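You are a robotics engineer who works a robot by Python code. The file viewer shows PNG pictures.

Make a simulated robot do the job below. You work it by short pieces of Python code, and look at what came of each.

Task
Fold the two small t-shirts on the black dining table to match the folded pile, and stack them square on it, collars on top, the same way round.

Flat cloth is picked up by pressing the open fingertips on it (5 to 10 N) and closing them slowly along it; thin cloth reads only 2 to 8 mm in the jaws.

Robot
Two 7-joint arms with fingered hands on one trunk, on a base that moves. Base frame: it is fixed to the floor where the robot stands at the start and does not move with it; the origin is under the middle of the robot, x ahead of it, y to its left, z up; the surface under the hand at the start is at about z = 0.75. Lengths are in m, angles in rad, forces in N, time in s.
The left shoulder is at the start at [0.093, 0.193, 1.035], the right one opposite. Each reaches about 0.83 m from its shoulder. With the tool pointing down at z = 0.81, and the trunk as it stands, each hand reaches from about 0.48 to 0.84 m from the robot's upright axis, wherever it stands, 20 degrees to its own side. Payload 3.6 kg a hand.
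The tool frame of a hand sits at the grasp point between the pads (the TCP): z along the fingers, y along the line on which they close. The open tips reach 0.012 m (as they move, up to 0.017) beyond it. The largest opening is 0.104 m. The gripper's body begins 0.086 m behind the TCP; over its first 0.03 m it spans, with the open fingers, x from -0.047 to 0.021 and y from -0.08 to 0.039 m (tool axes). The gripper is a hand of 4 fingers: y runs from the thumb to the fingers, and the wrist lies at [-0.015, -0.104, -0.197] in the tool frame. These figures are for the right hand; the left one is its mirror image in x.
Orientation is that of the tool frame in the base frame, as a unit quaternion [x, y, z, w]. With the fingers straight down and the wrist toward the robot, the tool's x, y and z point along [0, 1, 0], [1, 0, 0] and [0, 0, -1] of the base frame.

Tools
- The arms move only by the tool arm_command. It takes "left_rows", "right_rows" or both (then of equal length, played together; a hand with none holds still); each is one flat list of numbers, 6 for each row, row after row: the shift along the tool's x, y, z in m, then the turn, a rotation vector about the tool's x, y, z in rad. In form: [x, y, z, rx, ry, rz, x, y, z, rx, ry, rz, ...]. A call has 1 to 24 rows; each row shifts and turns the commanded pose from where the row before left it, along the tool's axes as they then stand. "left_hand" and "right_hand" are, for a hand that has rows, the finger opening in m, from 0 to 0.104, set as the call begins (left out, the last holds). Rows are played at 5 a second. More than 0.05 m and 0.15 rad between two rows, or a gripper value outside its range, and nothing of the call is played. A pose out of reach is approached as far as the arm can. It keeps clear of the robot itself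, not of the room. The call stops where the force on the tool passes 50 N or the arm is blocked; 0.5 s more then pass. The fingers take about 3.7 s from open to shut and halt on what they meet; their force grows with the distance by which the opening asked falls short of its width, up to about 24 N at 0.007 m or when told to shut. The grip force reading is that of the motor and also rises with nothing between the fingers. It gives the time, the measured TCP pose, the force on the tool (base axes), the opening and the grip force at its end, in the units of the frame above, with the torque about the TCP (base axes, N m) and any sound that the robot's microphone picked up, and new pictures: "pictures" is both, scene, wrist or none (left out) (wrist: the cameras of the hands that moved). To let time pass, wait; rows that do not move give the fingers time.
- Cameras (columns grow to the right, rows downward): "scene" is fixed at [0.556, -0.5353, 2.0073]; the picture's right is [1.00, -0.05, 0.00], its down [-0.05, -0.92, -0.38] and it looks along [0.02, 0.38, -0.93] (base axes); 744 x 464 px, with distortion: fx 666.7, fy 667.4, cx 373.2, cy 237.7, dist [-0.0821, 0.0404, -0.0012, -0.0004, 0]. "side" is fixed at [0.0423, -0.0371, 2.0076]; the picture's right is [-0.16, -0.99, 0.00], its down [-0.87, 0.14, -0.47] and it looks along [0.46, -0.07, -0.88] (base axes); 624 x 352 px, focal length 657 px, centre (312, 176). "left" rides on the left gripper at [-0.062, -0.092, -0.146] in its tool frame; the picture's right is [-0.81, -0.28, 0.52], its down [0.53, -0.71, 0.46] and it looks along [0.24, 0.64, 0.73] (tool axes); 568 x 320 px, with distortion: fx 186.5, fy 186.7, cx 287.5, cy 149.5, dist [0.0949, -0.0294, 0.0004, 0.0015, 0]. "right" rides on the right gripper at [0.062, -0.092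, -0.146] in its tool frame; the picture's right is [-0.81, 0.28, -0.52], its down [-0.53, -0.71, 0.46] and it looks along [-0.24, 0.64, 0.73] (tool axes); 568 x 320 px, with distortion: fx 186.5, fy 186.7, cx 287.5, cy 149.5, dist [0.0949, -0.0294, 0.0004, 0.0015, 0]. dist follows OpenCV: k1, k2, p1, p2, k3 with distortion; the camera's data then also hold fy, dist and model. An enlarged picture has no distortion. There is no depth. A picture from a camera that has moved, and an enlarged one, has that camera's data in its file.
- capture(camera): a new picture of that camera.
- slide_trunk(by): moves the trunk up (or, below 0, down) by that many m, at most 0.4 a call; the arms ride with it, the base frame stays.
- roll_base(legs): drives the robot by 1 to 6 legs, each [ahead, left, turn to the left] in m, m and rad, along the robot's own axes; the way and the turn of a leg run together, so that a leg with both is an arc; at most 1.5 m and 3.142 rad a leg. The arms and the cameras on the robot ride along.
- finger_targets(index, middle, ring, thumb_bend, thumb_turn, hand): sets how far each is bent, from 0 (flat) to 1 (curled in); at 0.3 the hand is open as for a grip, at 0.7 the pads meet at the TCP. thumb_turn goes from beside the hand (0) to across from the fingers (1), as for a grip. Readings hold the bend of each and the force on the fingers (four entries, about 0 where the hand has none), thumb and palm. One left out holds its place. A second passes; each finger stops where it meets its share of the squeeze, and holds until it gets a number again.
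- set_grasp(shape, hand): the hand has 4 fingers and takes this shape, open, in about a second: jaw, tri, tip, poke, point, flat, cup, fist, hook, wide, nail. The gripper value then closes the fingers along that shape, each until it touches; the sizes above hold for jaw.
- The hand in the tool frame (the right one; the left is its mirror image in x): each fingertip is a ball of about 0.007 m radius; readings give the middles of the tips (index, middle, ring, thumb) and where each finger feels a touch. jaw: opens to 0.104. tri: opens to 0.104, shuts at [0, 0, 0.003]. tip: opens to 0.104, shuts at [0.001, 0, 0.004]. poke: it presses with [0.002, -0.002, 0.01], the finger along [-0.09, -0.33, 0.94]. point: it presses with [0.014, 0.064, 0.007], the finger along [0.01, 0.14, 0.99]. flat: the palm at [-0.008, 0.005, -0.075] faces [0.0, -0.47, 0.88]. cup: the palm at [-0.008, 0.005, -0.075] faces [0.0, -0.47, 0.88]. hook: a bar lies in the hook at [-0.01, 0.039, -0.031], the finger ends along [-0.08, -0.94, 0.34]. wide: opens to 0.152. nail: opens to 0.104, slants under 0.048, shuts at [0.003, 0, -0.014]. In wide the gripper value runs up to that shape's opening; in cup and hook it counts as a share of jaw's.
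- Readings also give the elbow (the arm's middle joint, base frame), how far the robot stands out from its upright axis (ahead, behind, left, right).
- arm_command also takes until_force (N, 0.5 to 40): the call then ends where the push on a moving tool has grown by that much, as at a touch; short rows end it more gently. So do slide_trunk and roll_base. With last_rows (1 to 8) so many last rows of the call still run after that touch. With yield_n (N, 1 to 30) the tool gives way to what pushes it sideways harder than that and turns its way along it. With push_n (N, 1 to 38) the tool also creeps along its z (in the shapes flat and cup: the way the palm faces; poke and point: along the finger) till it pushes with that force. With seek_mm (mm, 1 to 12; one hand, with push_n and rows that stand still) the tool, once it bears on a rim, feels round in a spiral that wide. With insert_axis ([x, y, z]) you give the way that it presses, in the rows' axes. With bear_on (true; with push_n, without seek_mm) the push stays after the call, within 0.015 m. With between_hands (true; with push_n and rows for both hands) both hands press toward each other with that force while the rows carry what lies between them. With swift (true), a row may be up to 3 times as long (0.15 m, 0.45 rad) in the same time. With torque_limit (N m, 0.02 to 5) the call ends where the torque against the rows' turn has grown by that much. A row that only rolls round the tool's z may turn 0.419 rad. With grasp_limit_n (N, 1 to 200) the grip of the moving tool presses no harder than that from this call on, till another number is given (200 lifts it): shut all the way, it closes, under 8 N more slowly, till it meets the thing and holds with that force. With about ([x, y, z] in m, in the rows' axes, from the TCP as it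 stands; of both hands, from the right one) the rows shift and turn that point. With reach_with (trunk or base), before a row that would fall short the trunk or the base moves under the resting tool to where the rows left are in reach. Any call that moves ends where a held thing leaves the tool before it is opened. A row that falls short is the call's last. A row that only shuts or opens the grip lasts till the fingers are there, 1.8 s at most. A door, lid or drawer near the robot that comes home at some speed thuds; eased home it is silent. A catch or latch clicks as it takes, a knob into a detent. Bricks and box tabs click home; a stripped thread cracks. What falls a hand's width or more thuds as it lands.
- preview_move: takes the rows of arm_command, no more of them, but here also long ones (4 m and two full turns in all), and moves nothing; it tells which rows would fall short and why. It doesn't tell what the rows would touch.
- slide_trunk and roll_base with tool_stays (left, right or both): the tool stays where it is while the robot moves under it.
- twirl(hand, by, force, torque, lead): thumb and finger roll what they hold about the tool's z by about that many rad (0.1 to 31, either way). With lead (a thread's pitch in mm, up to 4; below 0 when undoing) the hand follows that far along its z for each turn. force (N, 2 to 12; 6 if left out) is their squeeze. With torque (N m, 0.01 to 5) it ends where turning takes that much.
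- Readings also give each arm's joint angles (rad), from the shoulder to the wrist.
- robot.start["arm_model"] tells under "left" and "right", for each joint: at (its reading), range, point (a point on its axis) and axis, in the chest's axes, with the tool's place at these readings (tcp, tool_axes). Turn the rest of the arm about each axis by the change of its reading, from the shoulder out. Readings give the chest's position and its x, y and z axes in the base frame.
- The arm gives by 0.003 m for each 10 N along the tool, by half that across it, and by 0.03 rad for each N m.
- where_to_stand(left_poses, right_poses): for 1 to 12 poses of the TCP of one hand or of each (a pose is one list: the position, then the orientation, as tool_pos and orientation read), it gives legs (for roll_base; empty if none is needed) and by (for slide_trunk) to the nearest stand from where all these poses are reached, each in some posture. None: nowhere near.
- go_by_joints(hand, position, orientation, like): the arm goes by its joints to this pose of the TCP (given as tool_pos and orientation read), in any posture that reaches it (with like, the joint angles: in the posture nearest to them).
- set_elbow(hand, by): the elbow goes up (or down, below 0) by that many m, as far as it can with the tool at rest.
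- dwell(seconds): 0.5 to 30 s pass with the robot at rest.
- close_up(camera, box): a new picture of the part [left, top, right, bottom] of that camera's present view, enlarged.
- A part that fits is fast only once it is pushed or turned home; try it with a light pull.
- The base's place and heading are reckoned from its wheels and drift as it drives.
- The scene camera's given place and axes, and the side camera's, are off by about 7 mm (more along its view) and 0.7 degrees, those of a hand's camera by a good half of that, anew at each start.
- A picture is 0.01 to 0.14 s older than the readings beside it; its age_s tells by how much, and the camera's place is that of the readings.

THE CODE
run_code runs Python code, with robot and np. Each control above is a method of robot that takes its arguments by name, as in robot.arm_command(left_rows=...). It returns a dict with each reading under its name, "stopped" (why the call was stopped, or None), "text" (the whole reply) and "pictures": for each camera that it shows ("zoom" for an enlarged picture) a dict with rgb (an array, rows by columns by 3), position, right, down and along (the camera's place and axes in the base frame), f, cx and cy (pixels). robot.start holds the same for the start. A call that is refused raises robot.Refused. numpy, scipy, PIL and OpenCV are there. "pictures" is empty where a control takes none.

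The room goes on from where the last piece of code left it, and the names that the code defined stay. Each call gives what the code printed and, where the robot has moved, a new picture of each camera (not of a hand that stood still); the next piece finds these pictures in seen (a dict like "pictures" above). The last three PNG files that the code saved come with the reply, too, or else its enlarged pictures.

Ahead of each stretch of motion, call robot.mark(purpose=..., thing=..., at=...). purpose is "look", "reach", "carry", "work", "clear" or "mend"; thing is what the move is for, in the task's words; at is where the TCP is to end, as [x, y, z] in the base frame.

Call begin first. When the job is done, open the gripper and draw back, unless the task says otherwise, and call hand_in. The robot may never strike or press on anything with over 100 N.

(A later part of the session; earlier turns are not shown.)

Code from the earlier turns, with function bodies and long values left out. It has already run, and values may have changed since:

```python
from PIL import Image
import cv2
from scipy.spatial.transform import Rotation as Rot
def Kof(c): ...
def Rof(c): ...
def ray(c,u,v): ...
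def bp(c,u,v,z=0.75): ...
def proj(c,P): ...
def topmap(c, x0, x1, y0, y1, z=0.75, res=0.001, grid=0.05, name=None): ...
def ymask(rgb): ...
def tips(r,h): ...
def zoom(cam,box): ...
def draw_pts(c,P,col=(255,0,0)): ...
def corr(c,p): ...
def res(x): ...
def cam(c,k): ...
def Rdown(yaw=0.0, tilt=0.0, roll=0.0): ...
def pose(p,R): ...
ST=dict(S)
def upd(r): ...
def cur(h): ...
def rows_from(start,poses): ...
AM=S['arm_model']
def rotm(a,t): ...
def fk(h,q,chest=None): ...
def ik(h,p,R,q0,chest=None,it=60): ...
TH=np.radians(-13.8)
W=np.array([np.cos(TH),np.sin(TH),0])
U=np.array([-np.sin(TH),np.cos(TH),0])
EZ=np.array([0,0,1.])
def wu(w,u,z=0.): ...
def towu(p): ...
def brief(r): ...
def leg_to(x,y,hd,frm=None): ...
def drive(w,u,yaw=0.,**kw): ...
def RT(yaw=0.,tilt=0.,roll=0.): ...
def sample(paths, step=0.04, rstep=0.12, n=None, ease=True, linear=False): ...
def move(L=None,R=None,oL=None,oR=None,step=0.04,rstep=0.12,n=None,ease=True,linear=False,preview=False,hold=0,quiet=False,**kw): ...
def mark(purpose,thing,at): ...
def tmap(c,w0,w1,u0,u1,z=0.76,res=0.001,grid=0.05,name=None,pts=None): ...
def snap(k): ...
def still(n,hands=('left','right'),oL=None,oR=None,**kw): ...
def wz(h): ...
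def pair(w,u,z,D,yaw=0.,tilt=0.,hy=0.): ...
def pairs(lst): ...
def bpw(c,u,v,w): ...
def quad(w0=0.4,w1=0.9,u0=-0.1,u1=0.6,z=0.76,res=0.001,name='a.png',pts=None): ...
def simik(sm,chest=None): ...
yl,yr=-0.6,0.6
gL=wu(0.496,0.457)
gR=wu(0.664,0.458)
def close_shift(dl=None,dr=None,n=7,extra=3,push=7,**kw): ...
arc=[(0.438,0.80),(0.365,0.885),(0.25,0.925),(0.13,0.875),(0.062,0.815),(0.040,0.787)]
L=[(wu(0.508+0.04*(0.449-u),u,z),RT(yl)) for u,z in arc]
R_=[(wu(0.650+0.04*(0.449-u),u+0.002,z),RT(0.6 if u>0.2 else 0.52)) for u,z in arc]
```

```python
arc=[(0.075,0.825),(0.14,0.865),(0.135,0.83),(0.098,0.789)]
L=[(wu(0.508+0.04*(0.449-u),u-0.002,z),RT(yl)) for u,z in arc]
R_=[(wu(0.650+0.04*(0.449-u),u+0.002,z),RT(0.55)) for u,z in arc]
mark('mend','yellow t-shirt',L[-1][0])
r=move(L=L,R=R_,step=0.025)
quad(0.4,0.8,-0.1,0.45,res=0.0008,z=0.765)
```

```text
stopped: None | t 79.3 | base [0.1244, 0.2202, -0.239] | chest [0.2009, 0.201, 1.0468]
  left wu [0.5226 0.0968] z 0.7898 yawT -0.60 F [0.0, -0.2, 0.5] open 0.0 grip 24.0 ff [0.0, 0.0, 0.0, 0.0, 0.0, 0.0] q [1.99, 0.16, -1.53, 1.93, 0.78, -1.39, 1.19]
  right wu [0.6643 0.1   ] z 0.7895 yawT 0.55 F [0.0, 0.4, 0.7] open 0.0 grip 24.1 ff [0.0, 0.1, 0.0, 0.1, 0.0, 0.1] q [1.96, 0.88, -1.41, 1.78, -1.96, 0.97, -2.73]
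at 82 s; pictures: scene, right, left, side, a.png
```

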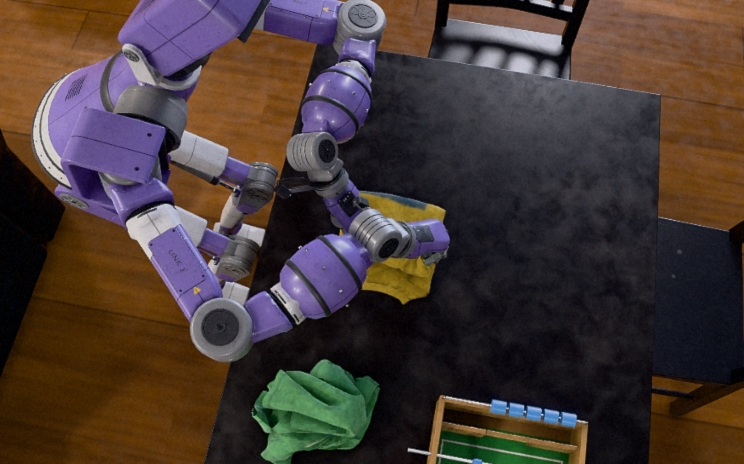

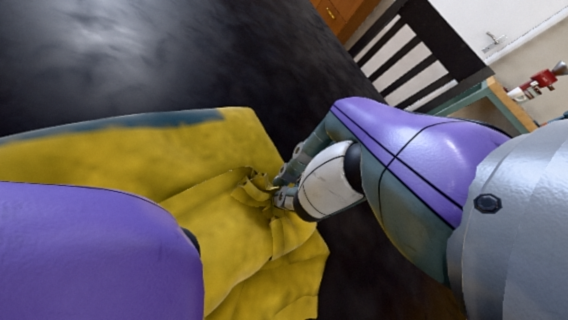

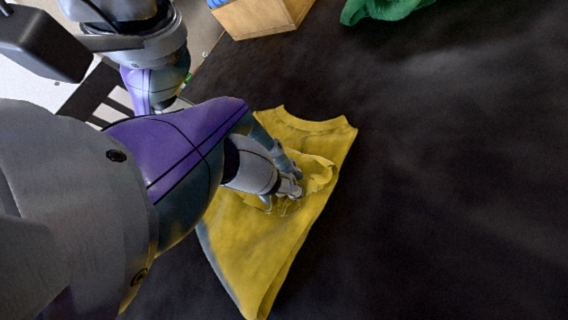

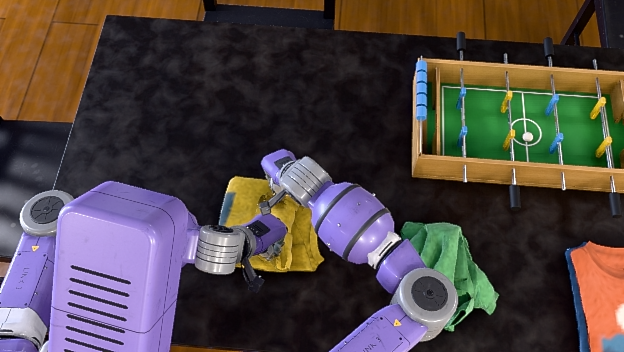

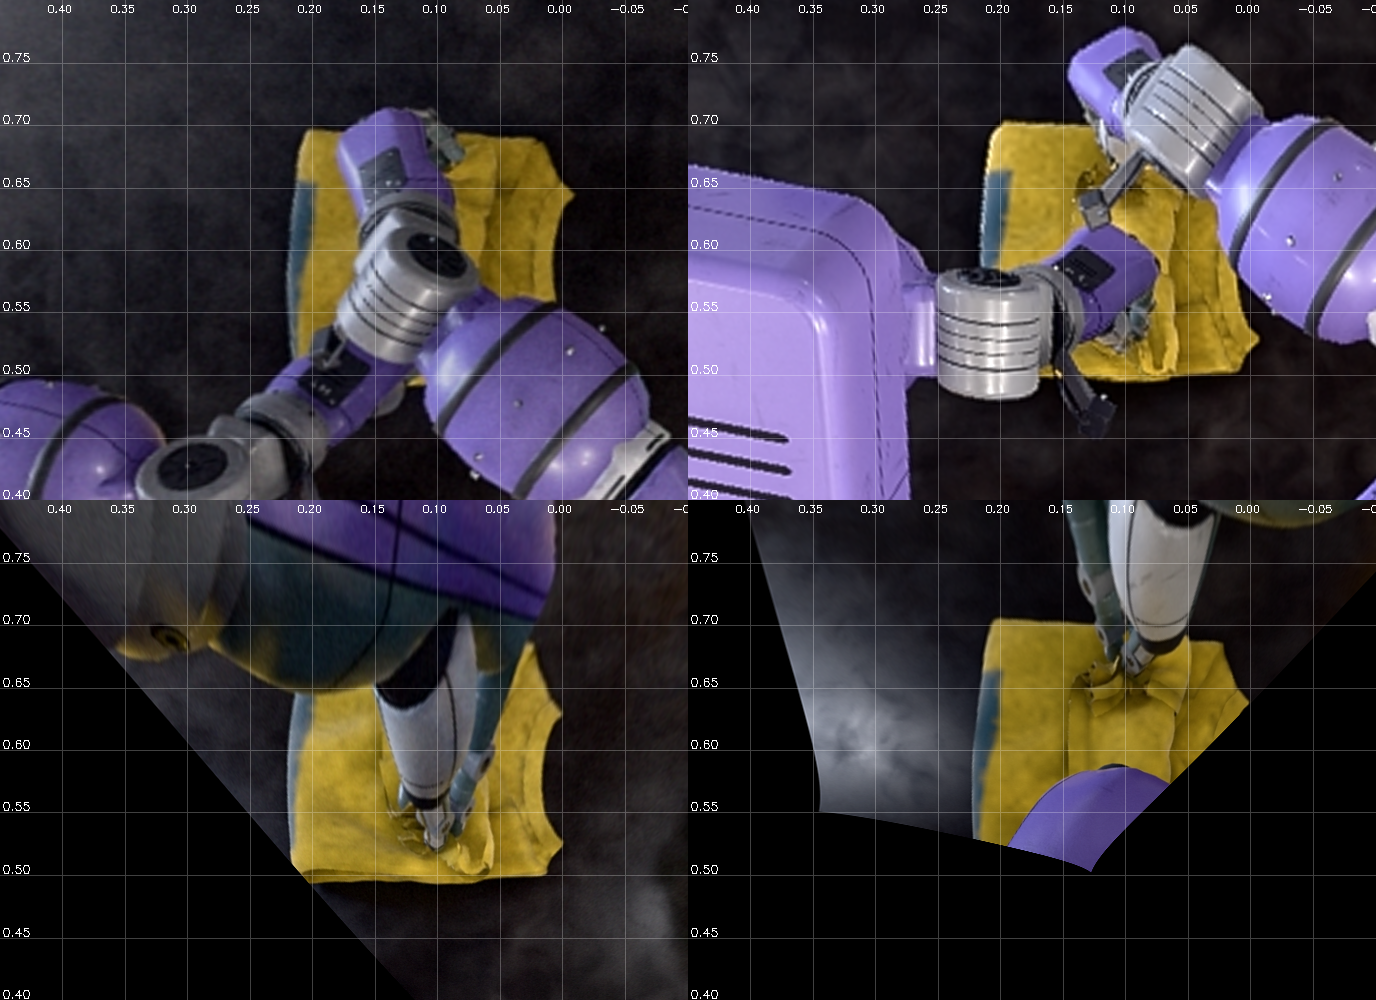

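```python
def lean(R,ang): # wrist toward -u for ang>0
    return Rot.from_rotvec(W*ang).as_matrix()@R
print(lean(RT(),0.5)[:,2]@U)
def hemarc(arc):
    L=[(wu(0.508+0.04*(0.449-u),u-0.002,z),lean(RT(yl),a_)) for u,z,a_ in arc]
    R_=[(wu(0.650+0.04*(0.449-u),u+0.002,z),lean(RT(0.55),a_)) for u,z,a_ in arc]
    return dict(L=L,R=R_)
up=[(0.125,0.89,0.05),(0.21,0.948,0.1),(0.27,0.93,0.12),(0.29,0.90,0.15)]
dn=[(0.25,0.905,0.2),(0.18,0.875,0.35),(0.125,0.82,0.45),(0.10,0.789,0.5)]
move(**hemarc(up+dn),preview=True)
r=move(**hemarc(up),step=0.028)
quad(0.4,0.8,-0.1,0.45,res=0.0008,z=0.757)
```

```text
0.479425538604203
N 16 ['right hand would fall short: row 16 (row 16: joint 7 at its end (1 is at the shoulder); short by 0.015 m and 0.017 rad; another posture of the arm reaches the last pose; with reach_with the robot looks for a place from which the rows are in reach)']
stopped: None | t 87.2 | base [0.1244, 0.2202, -0.239] | chest [0.2009, 0.2009, 1.0468]
  left wu [0.5144 0.2877] z 0.8983 yawT -0.60 F [-0.2, -0.1, -0.1] open 0.0 grip 24.2 ff [0.0, 0.1, 0.0, 0.1, 0.0, 0.0] q [2.14, 0.68, -1.24, 2.29, 1.2, -1.59, 0.92]
  right wu [0.6566 0.2931] z 0.8986 yawT 0.55 F [0.1, 0.1, -0.2] open 0.0 grip 23.4 ff [0.0, 0.1, 0.1, 0.0, 0.1, 0.0] q [2.16, 0.45, -1.36, 1.69, -1.96, 1.14, -2.37]
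at 88 s; pictures: scene, right, left, side, a.png
```

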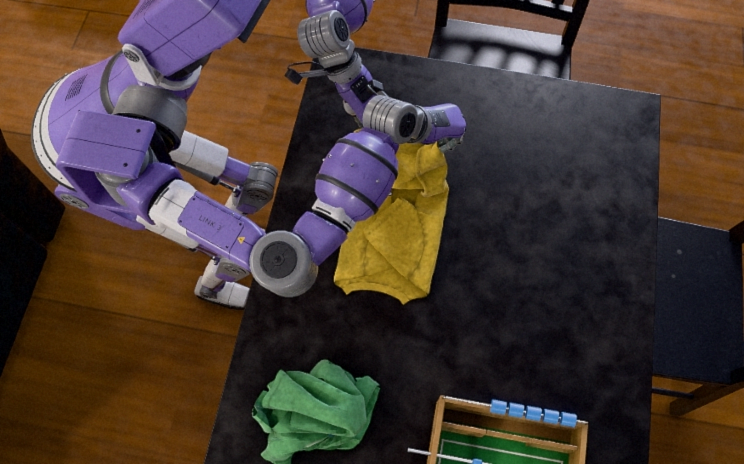

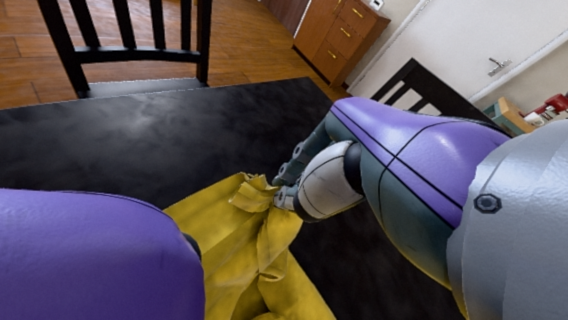

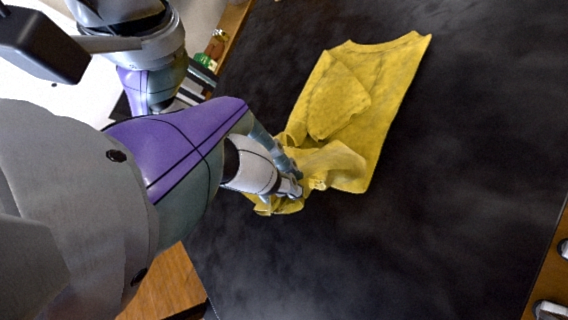

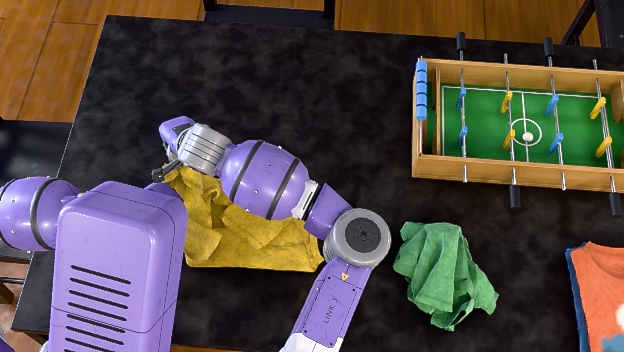

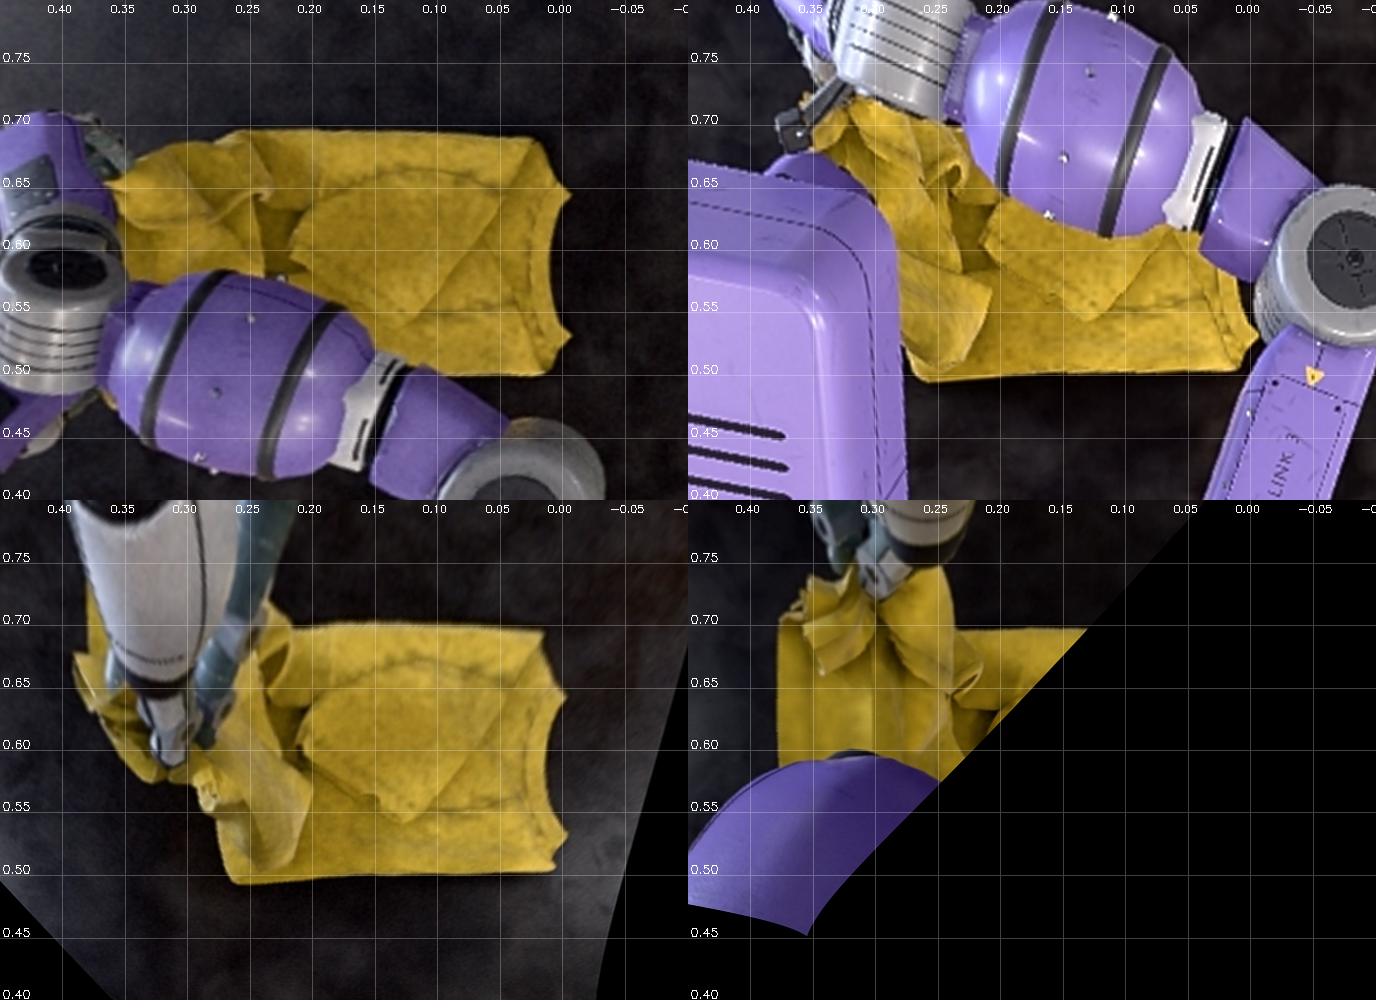

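```python
pp=hemarc(dn)
pp['R']=[(p,lean(RT(y_),a_[2])) for (p,_),y_,a_ in zip(pp['R'],(0.55,0.5,0.42,0.36),dn)]
move(**pp,preview=True)
mark('work','yellow t-shirt',pp['L'][-1][0])
r=move(**pp,step=0.025)
quad(0.4,0.8,-0.1,0.45,res=0.0008,z=0.765)
```

```text
N 7 ['every row is in reach']
stopped: None | t 91.1 | base [0.1244, 0.2202, -0.239] | chest [0.2007, 0.2011, 1.0473]
  left wu [0.5222 0.0988] z 0.7892 yawT -0.54 F [-0.3, -0.1, 0.6] open 0.0 grip 24.4 ff [0.0, 0.0, 0.0, 0.0, 0.1, 0.0] q [2.17, -0.17, -1.66, 1.58, 1.03, -1.67, 1.02]
  right wu [0.664  0.1013] z 0.79 yawT 0.31 F [0.3, 0.8, 0.8] open 0.0 grip 24.3 ff [0.0, 0.0, 0.0, 0.0, 0.0, 0.1] q [1.75, 1.02, -1.28, 1.76, -1.71, 0.59, -2.69]
at 91 s; pictures: scene, right, left, side, a.png
```

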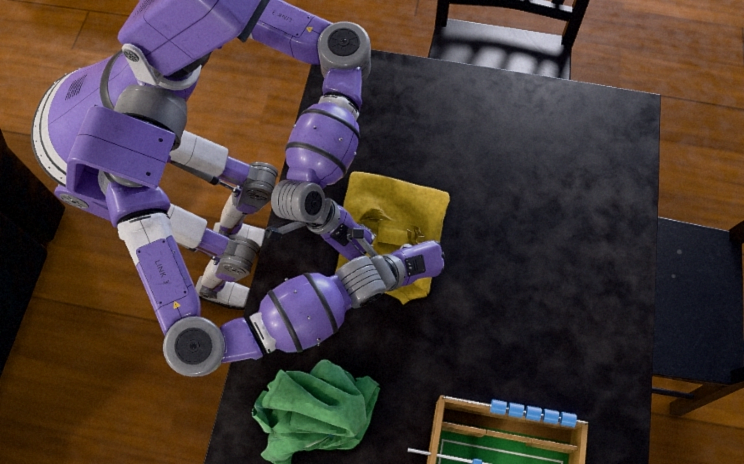

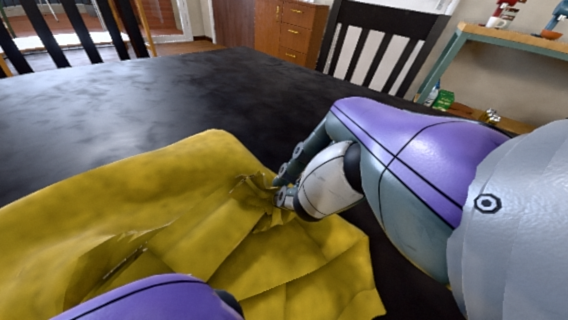

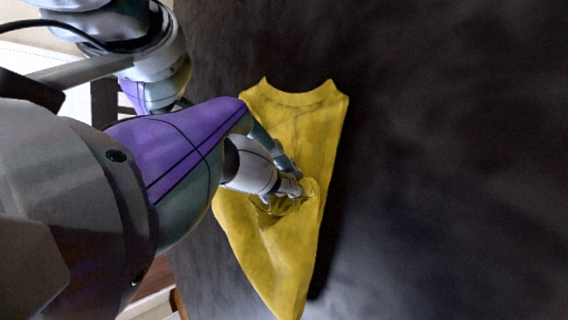

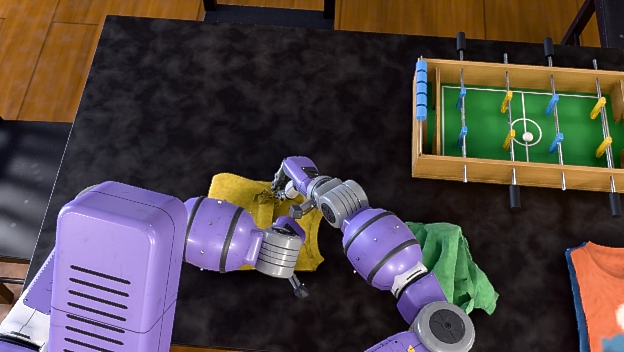

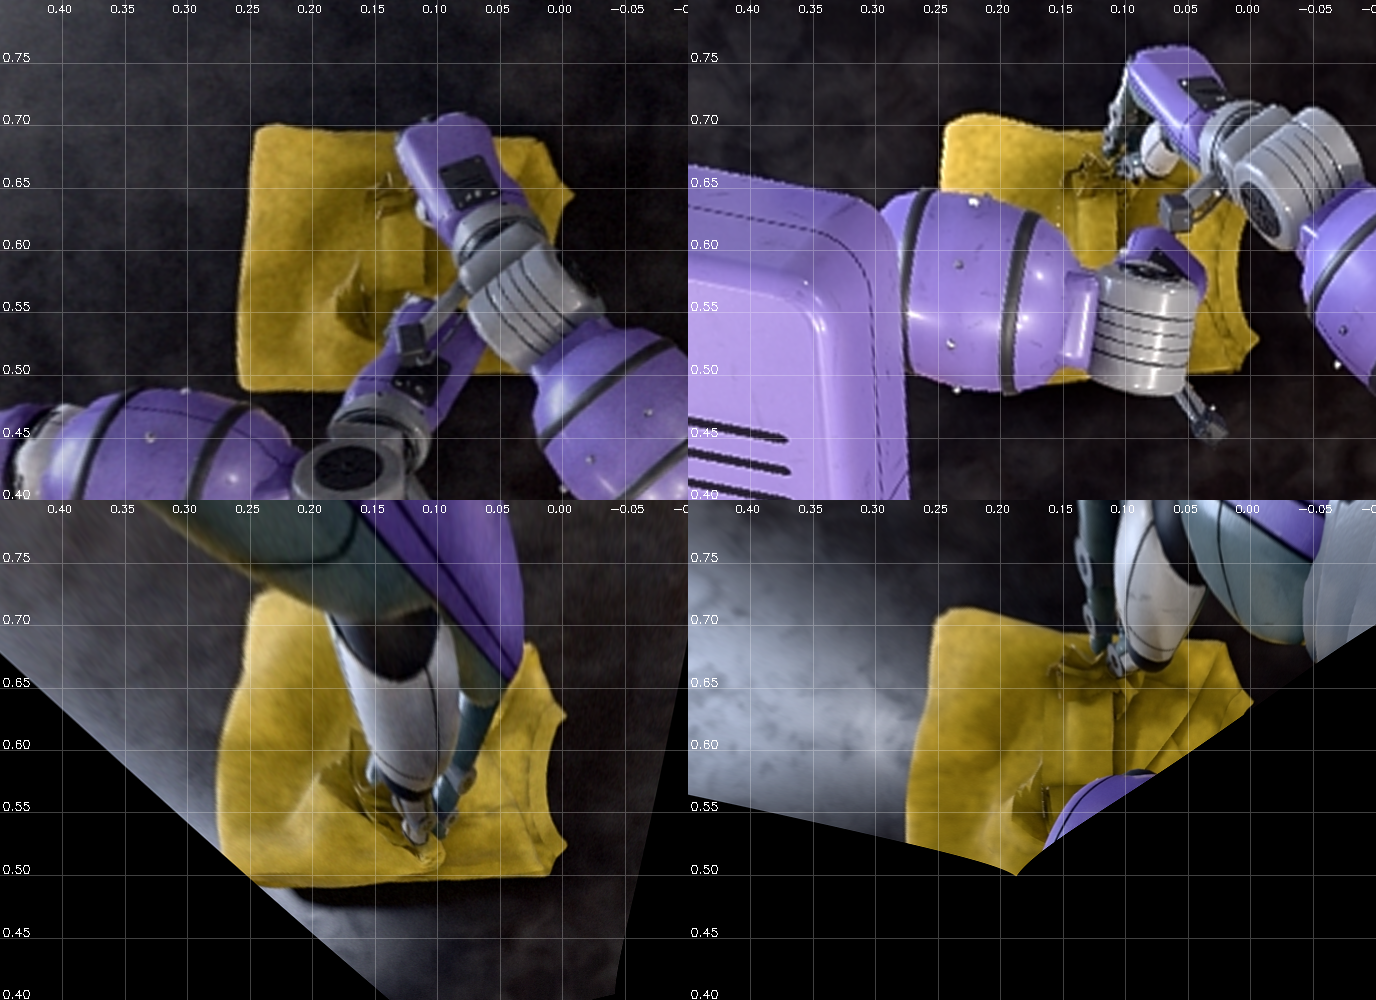

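```python
def hp(u,z,a_,dw=0.,yr_=0.36):
    return (wu(0.522-dw,u-0.002,z),lean(RT(yl),a_)),(wu(0.664+dw,u+0.002,z),lean(RT(yr_),a_))
def two(lst): return dict(L=[x[0] for x in lst],R=[x[1] for x in lst])
r=move(**two([hp(0.082,0.787,0.5)]),n=2,ease=False,quiet=True)
mark('clear','yellow t-shirt',wu(0.52,0.02,0.86))
pp=two([hp(0.065,0.787,0.45,0.003),hp(0.03,0.787,0.35,0.008,0.3)])
move(**pp,preview=True)
r=move(**pp,oL=0.035,oR=0.035,n=8,ease=False,quiet=True)
r=move(**two([hp(0.02,0.82,0.25,0.012,0.3),hp(0.02,0.88,0.1,0.02,0.3)]),step=0.03)
quad(0.4,0.8,-0.1,0.45,res=0.0008,z=0.765)
```

```text
N 2 ['every row is in reach']
stopped: None | t 95.8 | base [0.1244, 0.2202, -0.239] | chest [0.2009, 0.2012, 1.0472]
  left wu [0.5024 0.0185] z 0.8806 yawT -0.60 F [-0.3, -0.1, 0.0] open 0.035 grip 0.1 ff [0.1, 0.1, 0.1, 0.1, 0.0, 0.0] q [2.31, -0.16, -1.51, 1.65, 1.1, -1.47, 1.21]
  right wu [0.6833 0.0222] z 0.8799 yawT 0.29 F [0.1, 0.3, 0.2] open 0.0367 grip 0.1 ff [0.0, 0.0, 0.0, 0.0, 0.1, 0.0] q [2.08, 1.01, -1.29, 1.71, -1.8, 1.11, -2.69]
at 96 s; pictures: scene, right, left, side, a.png
```

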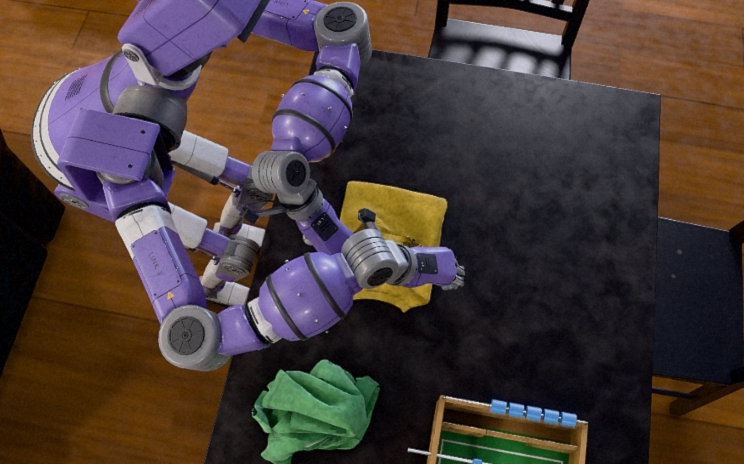

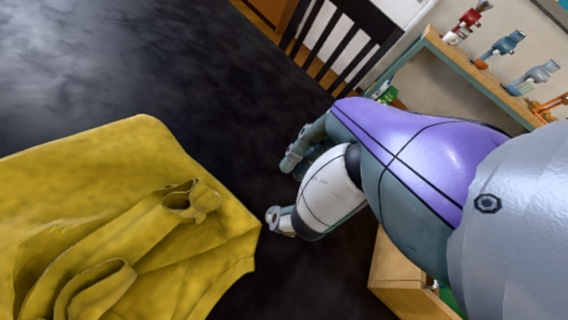

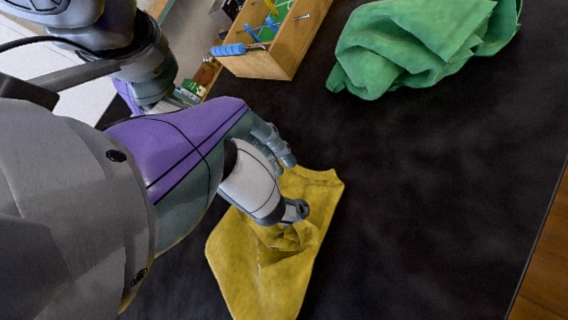

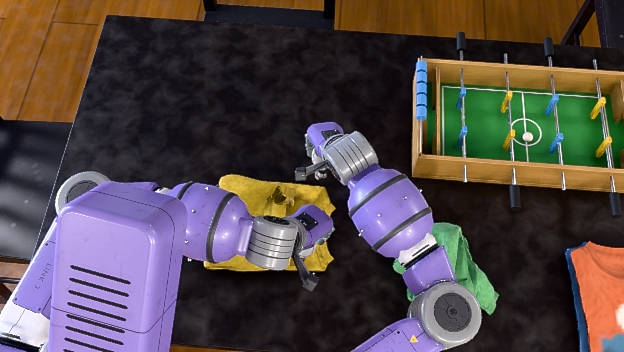

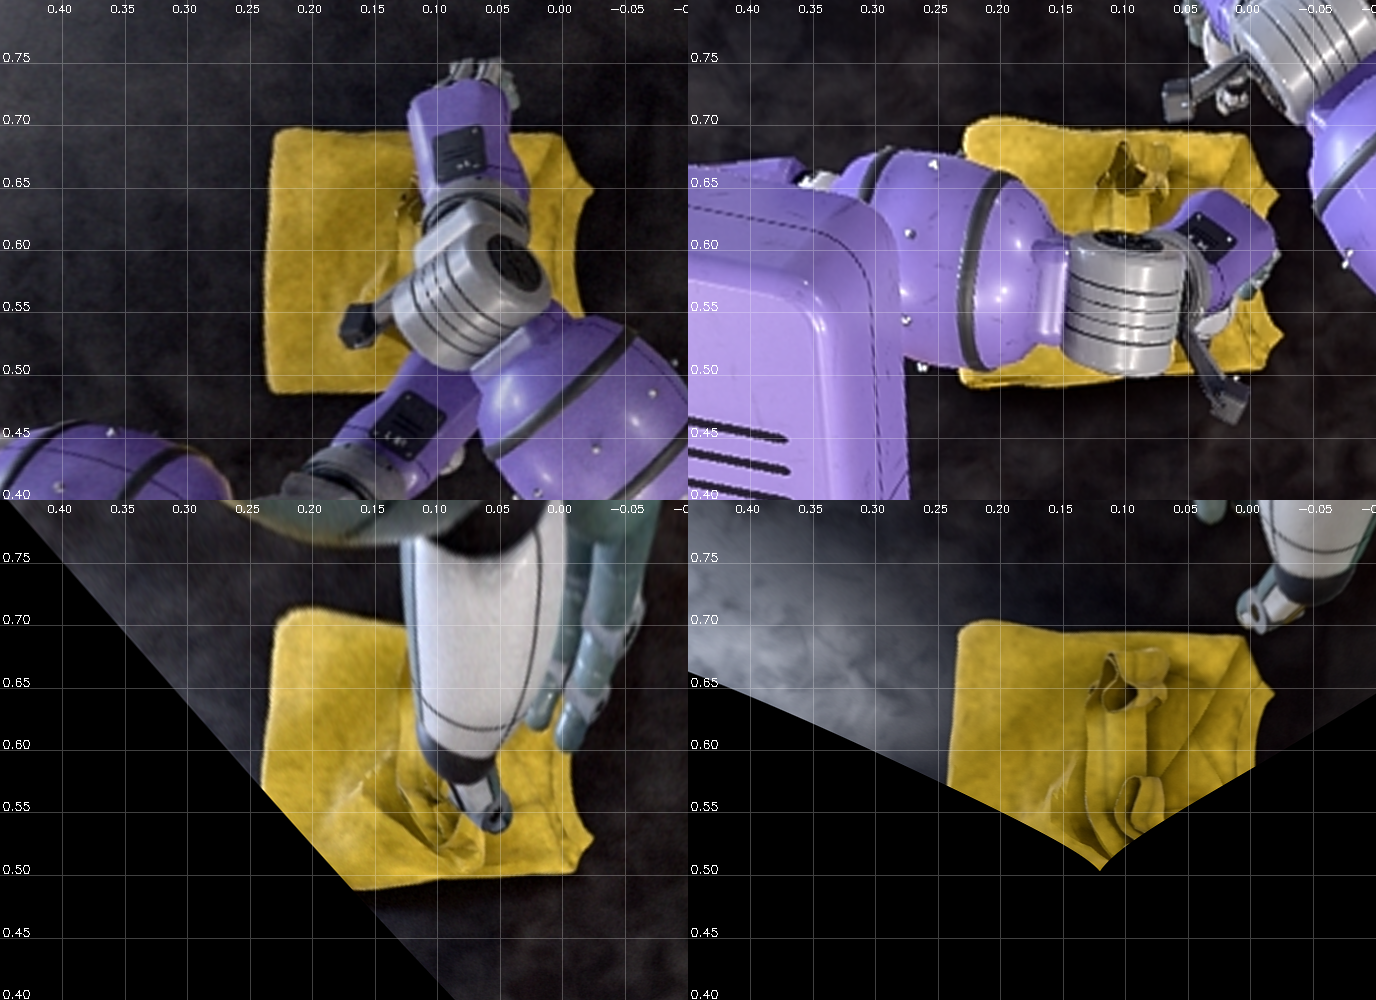

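```python
z=zoom('scene',[0,100,300,464]); im=(255*(z['rgb']/255.)**0.5).astype(np.uint8)
Image.fromarray(cv2.resize(im,None,fx=1.5,fy=1.5)).save('a.png')
c=snap('left'); Image.fromarray(cv2.resize((255*(c['rgb']/255.)**0.7).astype(np.uint8),None,fx=2,fy=2)).save('b.png')
sc=snap('scene')
for uv in [(0,137),(62,210),(47,250),(0,370)]: print(uv,[towu(bp(sc,*uv,z_)).round(2).tolist() for z_ in (0,0.2,0.45,0.7)])
```

```text
(0, 137) [[-0.88, 0.56], [-0.73, 0.47], [-0.54, 0.35], [-0.34, 0.23]]
(62, 210) [[-0.55, 0.33], [-0.43, 0.26], [-0.28, 0.17], [-0.13, 0.08]]
(47, 250) [[-0.55, 0.19], [-0.43, 0.13], [-0.28, 0.06], [-0.13, -0.01]]
(0, 370) [[-0.55, -0.22], [-0.43, -0.24], [-0.28, -0.26], [-0.13, -0.28]]
at 96 s; pictures: a.png, b.png
```

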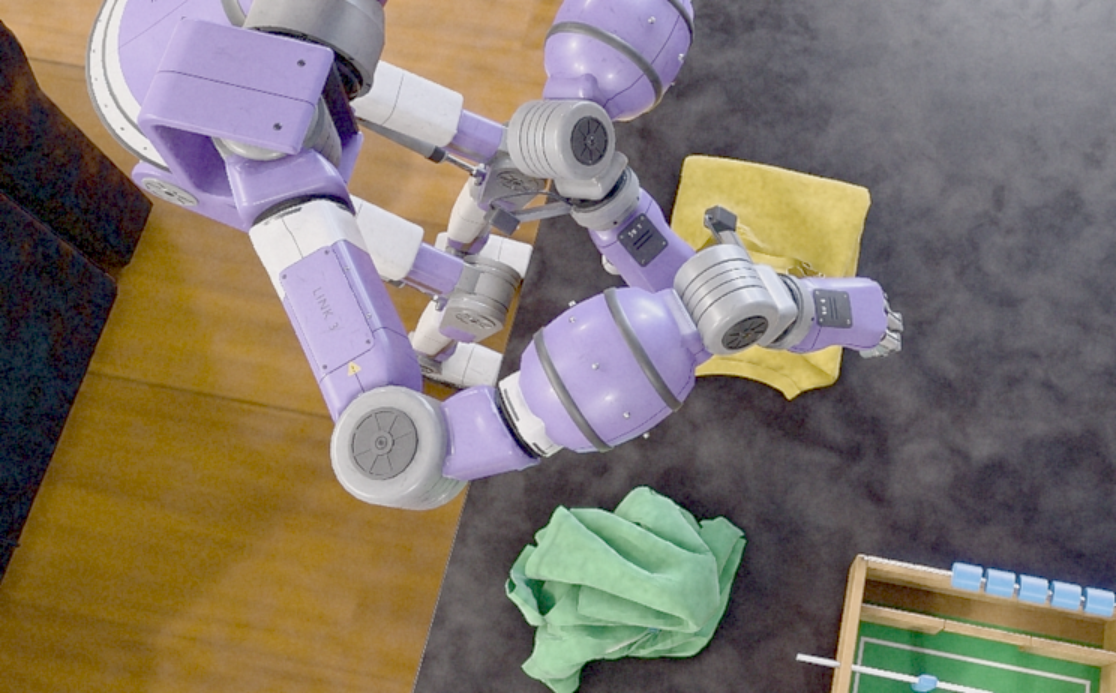

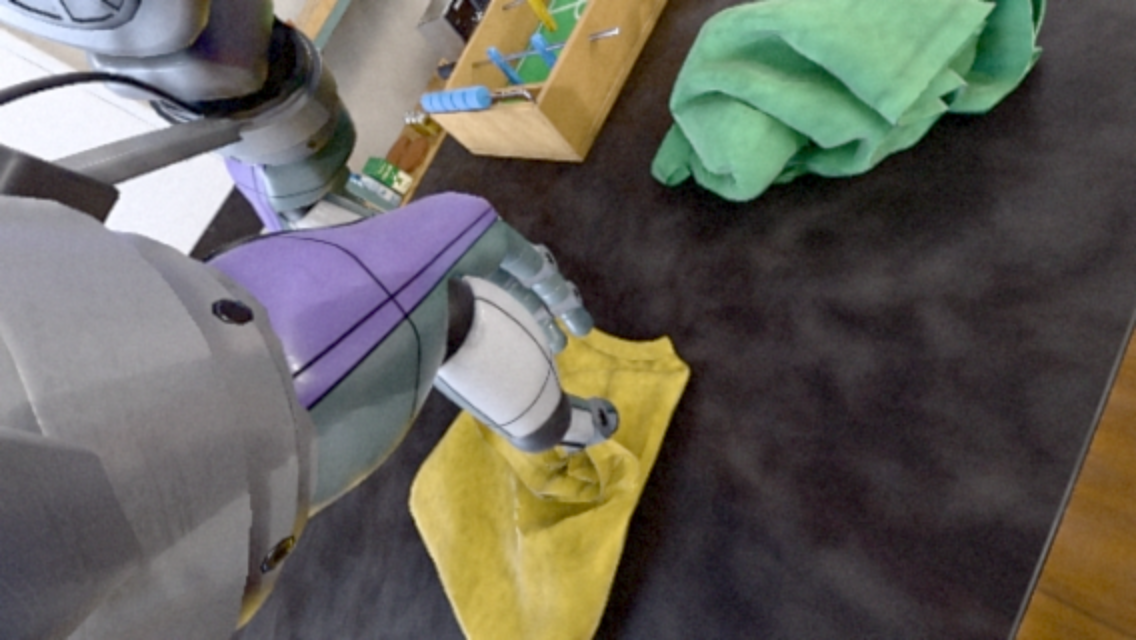

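```python
def vchest(w,u,yaw,rel=(0.077,0,1.047),pitch=0.630):
    Rz=Rot.from_euler('z',TH+yaw).as_matrix()
    return wu(w,u)+Rz@np.array(rel), Rz@Rot.from_euler('y',pitch).as_matrix()
def margin(h,q):
    rg=np.array(AM[h]['range']); return np.minimum(q-rg[:,0],rg[:,1]-q).min()
for hd in (45,55,65):
  for bw in (0.10,0.14):
    for bu in (-0.10,-0.16,-0.22):
        ch=vchest(bw,bu,np.radians(hd)); o=[]
        for h,p,yw in(('left',wu(0.515,0.215,0.765),1.3),('right',wu(0.675,0.215,0.765),1.55)):
            q,e,er=ik(h,p,RT(yw),ST[h+'_joint angles'],ch,it=50); o.append('%s e%.3f/%.2f m%.2f %s'%(h,e,er,margin(h,q),q.round(1)))
        print(hd,bw,bu,o)
```

```text
45 0.1 -0.1 ['left e0.000/0.00 m0.35 [ 2.3  0.  -1.9  1.7  1.1 -1.7  2.2]', 'right e0.014/0.35 m0.02 [ 2.   0.9 -1.5  1.5 -1.6  0.9 -3. ]']
45 0.1 -0.16 ['left e0.000/0.00 m0.39 [ 2.2  0.1 -1.8  1.6  1.  -1.6  2.1]', 'right e0.015/0.39 m0.02 [ 2.   0.7 -1.5  1.2 -1.6  0.9 -3. ]']
45 0.1 -0.22 ['left e0.000/0.00 m0.44 [ 2.2  0.2 -1.7  1.6  0.9 -1.6  1.9]', 'right e0.020/0.51 m0.02 [ 2.   0.4 -1.4  0.9 -1.6  0.9 -3. ]']
45 0.14 -0.1 ['left e0.000/0.00 m0.33 [ 2.3  0.1 -1.9  1.8  1.1 -1.7  2.3]', 'right e0.006/0.15 m0.02 [ 2.1  0.9 -1.7  1.6 -1.6  0.7 -3. ]']
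45 0.14 -0.16 ['left e0.000/0.00 m0.36 [ 2.2  0.2 -1.9  1.8  1.  -1.6  2.1]', 'right e0.007/0.18 m0.02 [ 2.1  0.7 -1.7  1.4 -1.6  0.8 -3. ]']
45 0.14 -0.22 ['left e0.000/0.00 m0.41 [ 2.2  0.4 -1.8  1.7  0.9 -1.6  2. ]', 'right e0.011/0.27 m0.02 [ 2.1  0.5 -1.6  1.2 -1.6  0.8 -3. ]']
55 0.1 -0.1 ['left e0.000/0.00 m0.20 [ 2.2 -0.2 -1.8  1.5  1.  -1.7  2.1]', 'right e0.012/0.32 m0.02 [ 1.9  1.1 -1.4  1.6 -1.6  0.8 -3. ]']
55 0.1 -0.16 ['left e0.000/0.00 m0.31 [ 2.2 -0.1 -1.8  1.4  0.9 -1.6  1.9]', 'right e0.012/0.31 m0.02 [ 2.   1.  -1.5  1.4 -1.6  0.8 -3. ]']
55 0.1 -0.22 ['left e0.000/0.00 m0.39 [ 2.1 -0.  -1.7  1.3  0.9 -1.5  1.8]', 'right e0.015/0.37 m0.02 [ 2.   0.8 -1.4  1.2 -1.6  0.9 -3. ]']
55 0.14 -0.1 ['left e0.000/0.00 m0.29 [ 2.2 -0.1 -1.8  1.7  1.  -1.7  2.2]', 'right e0.004/0.11 m0.02 [ 2.1  1.2 -1.7  1.8 -1.7  0.7 -3. ]']
55 0.14 -0.16 ['left e0.000/0.00 m0.40 [ 2.2  0.  -1.8  1.6  1.  -1.6  2. ]', 'right e0.004/0.10 m0.02 [ 2.1  1.  -1.7  1.6 -1.7  0.7 -3. ]']
55 0.14 -0.22 ['left e0.000/0.00 m0.45 [ 2.2  0.1 -1.7  1.6  0.9 -1.6  1.9]', 'right e0.006/0.16 m0.02 [ 2.1  0.8 -1.6  1.4 -1.6  0.8 -3. ]']
65 0.1 -0.1 ['left e0.016/0.03 m0.02 [ 2.1 -0.4 -1.7  1.3  0.9 -1.7  1.9]', 'right e0.013/0.33 m0.02 [ 1.7  1.4 -1.3  1.7 -1.6  0.8 -3. ]']
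65 0.1 -0.16 ['left e0.000/0.00 m0.08 [ 2.1 -0.3 -1.7  1.2  0.8 -1.6  1.7]', 'right e0.012/0.30 m0.02 [ 1.9  1.2 -1.4  1.6 -1.6  0.8 -3. ]']
65 0.1 -0.22 ['left e0.000/0.00 m0.13 [ 2.  -0.3 -1.6  1.1  0.8 -1.5  1.6]', 'right e0.012/0.31 m0.02 [ 1.9  1.1 -1.4  1.4 -1.6  0.8 -3. ]']
65 0.14 -0.1 ['left e0.000/0.00 m0.10 [ 2.1 -0.3 -1.8  1.5  0.9 -1.7  2. ]', 'right e0.005/0.13 m0.02 [ 1.9  1.5 -1.4  1.9 -1.7  0.7 -3. ]']
65 0.14 -0.16 ['left e0.000/0.00 m0.20 [ 2.1 -0.2 -1.7  1.5  0.9 -1.6  1.9]', 'right e0.004/0.09 m0.02 [ 2.   1.3 -1.6  1.7 -1.7  0.7 -3. ]']
65 0.14 -0.22 ['left e0.000/0.00 m0.27 [ 2.1 -0.1 -1.7  1.4  0.8 -1.5  1.7]', 'right e0.004/0.10 m0.02 [ 2.1  1.1 -1.6  1.5 -1.7  0.8 -3. ]']
at 96 s; pictures: none, as the robot has not moved
```

```python
qLike=[2.0,0.6,-1.4,1.6,1.0,-1.2,0.8]
for hd,bw,bu in((20,0.08,0.0),(30,0.08,-0.06),(30,0.06,-0.12),(40,0.08,-0.14)):
    ch=vchest(bw,bu,np.radians(hd)); o=[]
    for h,p,yw in(('left',wu(0.52,0.215,0.765),1.3),('right',wu(0.672,0.215,0.765),1.75)):
        q,e,er=ik(h,p,RT(yw),qLike,ch,it=60); o.append('%s e%.3f/%.2f m%.2f %s'%(h,e,er,margin(h,q),q.round(1)))
    print(hd,bw,bu,o)
ch=vchest(0.08,-0.06,np.radians(30))
q1,_,_=ik('right',wu(0.69,0.17,0.88),RT(1.7),qLike,ch); q0=np.array(ST['right_joint angles']); print(q0,q1.round(2))
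for t in np.linspace(0,1,9):
    P,Q,pts,_=fk('right',q0+(q1-q0)*t,ch); print(round(t,2),towu(P).round(2),P[2].round(2),'wrist',towu(pts[5]).round(2),pts[5][2].round(2))
```

```text
20 0.08 0.0 ['left e0.000/0.00 m0.27 [ 2.4  0.2 -2.   1.9  1.3 -1.7  2.6]', 'right e0.000/0.00 m0.72 [ 1.9  0.3 -1.2  1.1  1.6 -1.2 -0.8]']
30 0.08 -0.06 ['left e0.000/0.00 m0.31 [ 2.3  0.2 -1.9  1.8  1.2 -1.7  2.4]', 'right e0.000/0.00 m0.84 [ 1.9  0.4 -1.2  1.1  1.6 -1.1 -0.7]']
30 0.06 -0.12 ['left e0.000/0.00 m0.34 [ 2.3  0.3 -1.9  1.7  1.1 -1.7  2.2]', 'right e0.000/0.00 m0.52 [ 2.   0.1 -1.1  0.6  1.6 -1.2 -0.9]']
40 0.08 -0.14 ['left e0.000/0.00 m0.38 [ 2.2  0.2 -1.8  1.6  1.  -1.6  2.1]', 'right e0.000/0.00 m0.87 [ 1.9  0.5 -1.2  1.   1.6 -1.1 -0.7]']
[ 2.077  1.007 -1.286  1.714 -1.801  1.107 -2.688] [ 2.05  0.57 -1.15  1.22  1.68 -1.3  -0.59]
0.0 [0.72 0.06] 0.88 wrist [ 0.67 -0.05] 1.07
0.12 [0.67 0.15] 0.95 wrist [ 0.68 -0.03] 1.07
0.25 [0.67 0.2 ] 1.06 wrist [ 0.69 -0.02] 1.08
0.38 [0.72 0.21] 1.15 wrist [ 0.69 -0.  ] 1.08
0.5 [0.81 0.18] 1.16 wrist [0.7  0.01] 1.08
0.62 [0.88 0.16] 1.1 wrist [0.71 0.02] 1.08
0.75 [0.89 0.15] 1.0 wrist [0.71 0.04] 1.08
0.88 [0.81 0.16] 0.91 wrist [0.72 0.05] 1.08
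1.0 [0.69 0.17] 0.88 wrist [0.72 0.07] 1.08
at 96 s; pictures: none, as the robot has not moved
```

```python
mark('reach','yellow t-shirt',wu(0.52,0.215,0.77))
r=drive(0.08,-0.06,np.radians(30))
sc=snap('scene'); sd=snap('side')
Image.fromarray(np.hstack([tmap(c_,0.4,0.8,-0.1,0.35,z=0.765,res=0.0006) for c_ in(sc,sd)])).save('a.png')
Image.fromarray(zoom('scene',[320,160,470,320])['rgb']).save('b.png')
```

```text
stopped: None | t 99.0 | base [0.0604, -0.0784, 0.26] | chest [0.1374, -0.0625, 1.0472]
  left wu [ 0.5678 -0.0531] z 0.8803 yawT -0.09 F [-0.5, -0.1, 0.0] open 0.035 grip 0.1 ff [0.0, 0.0, 0.1, 0.0, 0.1, 0.0] q [2.31, -0.16, -1.51, 1.64, 1.1, -1.47, 1.21]
  right wu [0.7249 0.0389] z 0.8794 yawT 0.80 F [0.2, 0.2, 0.1] open 0.0367 grip 0.0 ff [0.0, 0.1, 0.0, 0.1, 0.0, 0.1] q [2.08, 1.01, -1.29, 1.71, -1.8, 1.1, -2.69]
at 99 s; pictures: scene, right, left, side, a.png, b.png
```

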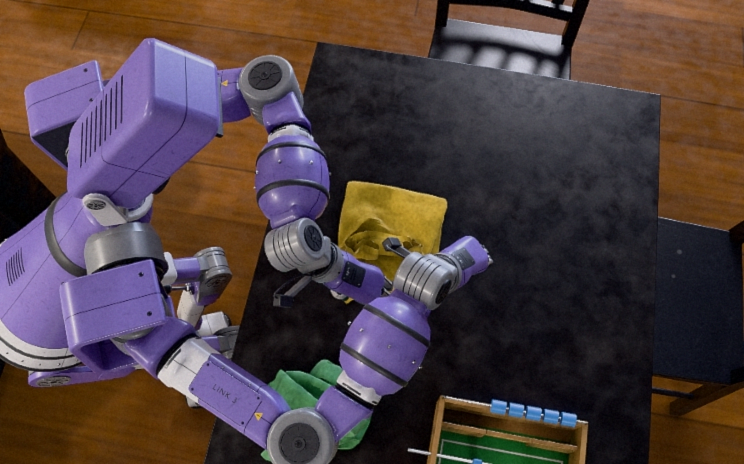

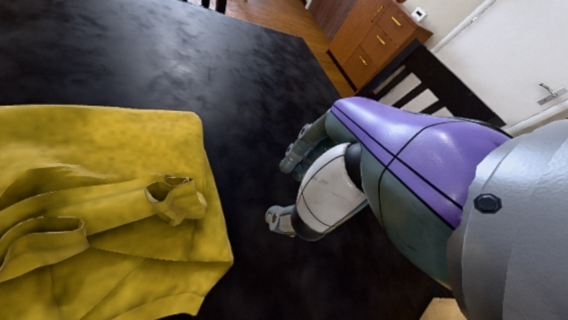

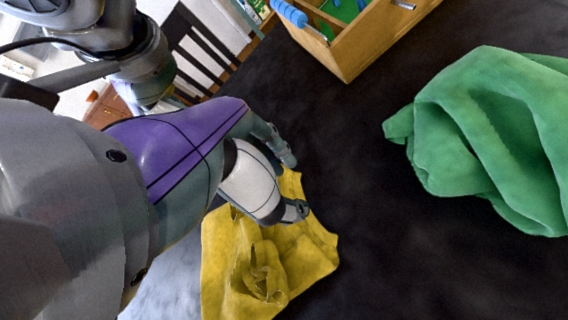

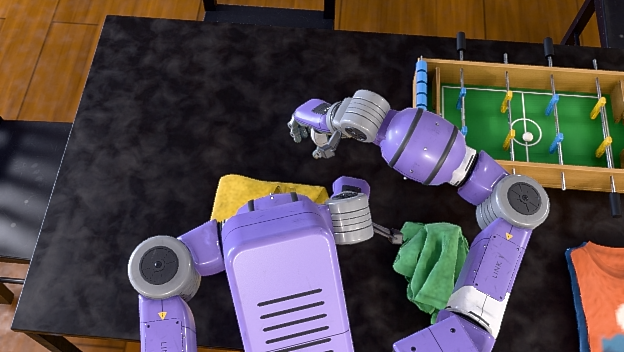

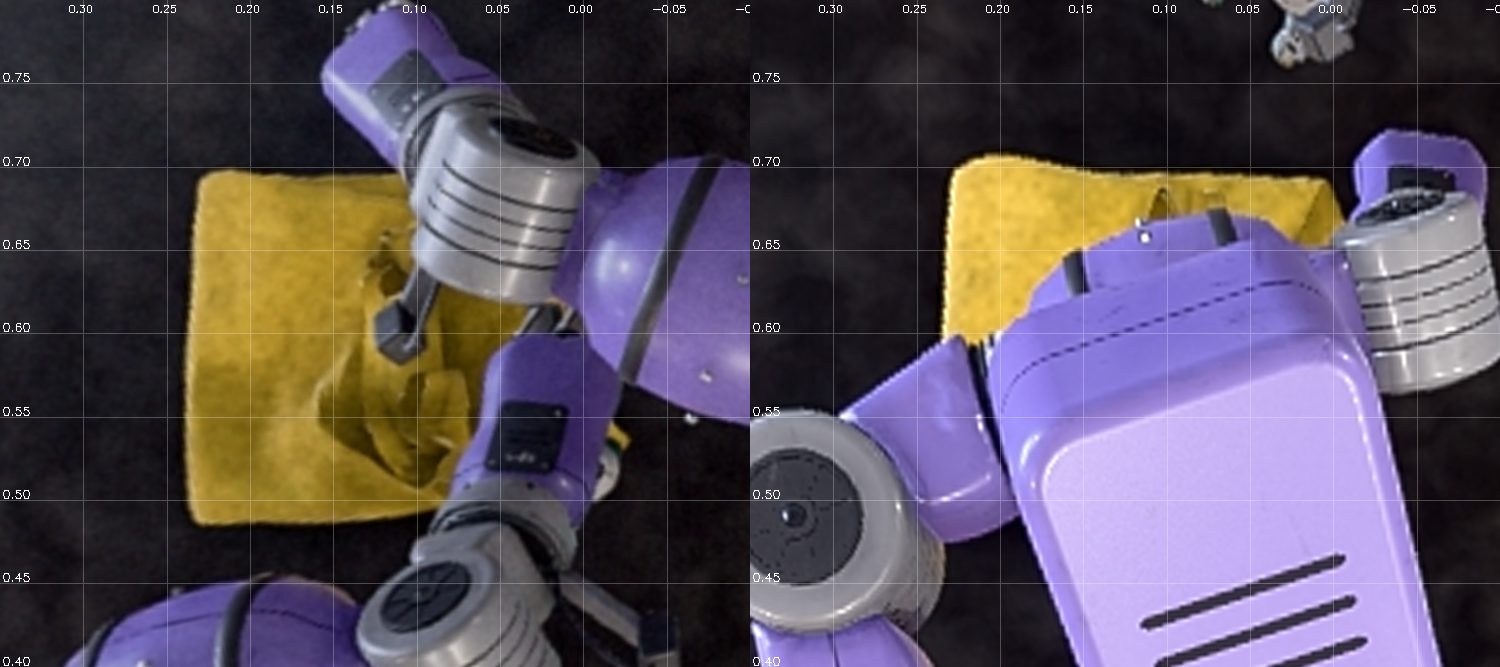

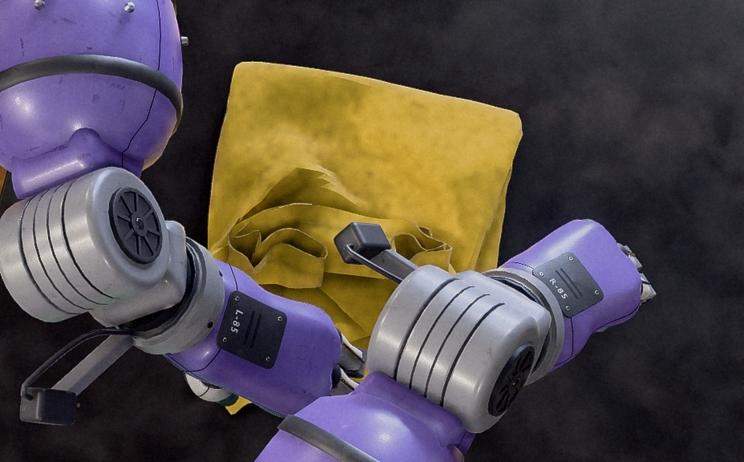

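```python
pp=dict(L=[(wu(0.53,0.10,0.885),RT(0.65)),(wu(0.522,0.20,0.85),RT(1.35))])
move(**pp,preview=True)
r=move(**pp,oL=0.05,rstep=0.135)
q1,e,er=ik('right',wu(0.69,0.19,0.86),RT(1.72),qLike); print(q1.round(2),e)
try:
    r=upd(robot.go_by_joints(hand='right',position=[float(v) for v in wu(0.69,0.19,0.86)],orientation=pose([0,0,0],RT(1.72))[3:],like=[float(v) for v in q1])); brief(r)
except robot.Refused as ex: print('refused',ex)
```

```text
N 14 ['every row is in reach']
stopped: None | t 102.1 | base [0.0604, -0.0784, 0.259] | chest [0.1375, -0.0623, 1.047]
  left wu [0.5222 0.2   ] z 0.8502 yawT 1.35 F [0.1, -0.3, 0.1] open 0.0479 grip 0.1 ff [0.1, 0.1, 0.0, 0.0, 0.1, 0.0] q [2.49, 0.21, -1.85, 1.81, 1.36, -1.78, 2.39]
  right wu [0.7249 0.039 ] z 0.8794 yawT 0.80 F [0.2, 0.1, 0.2] open 0.0367 grip 0.1 ff [0.0, 0.0, 0.1, 0.0, 0.0, 0.0] q [2.08, 1.01, -1.29, 1.71, -1.8, 1.1, -2.69]
[ 2.03  0.45 -1.15  1.1   1.65 -1.28 -0.65] 3.8488765376726446e-06
stopped: None | t 107.2 | base [0.0604, -0.0784, 0.259] | chest [0.1376, -0.0622, 1.0463]
  left wu [0.5222 0.2   ] z 0.85 yawT 1.35 F [0.0, -0.2, 0.2] open 0.0479 grip 0.0 ff [0.1, 0.1, 0.1, 0.0, 0.1, 0.1] q [2.49, 0.21, -1.85, 1.81, 1.36, -1.78, 2.39]
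  right wu [0.6902 0.1901] z 0.8603 yawT 1.72 F [0.0, 0.1, 0.2] open 0.0367 grip 0.1 ff [0.0, 0.1, 0.0, 0.0, 0.1, 0.0] q [2.05, 0.46, -1.18, 1.1, 1.68, -1.26, -0.64]
at 107 s; pictures: scene, right, left, side
```

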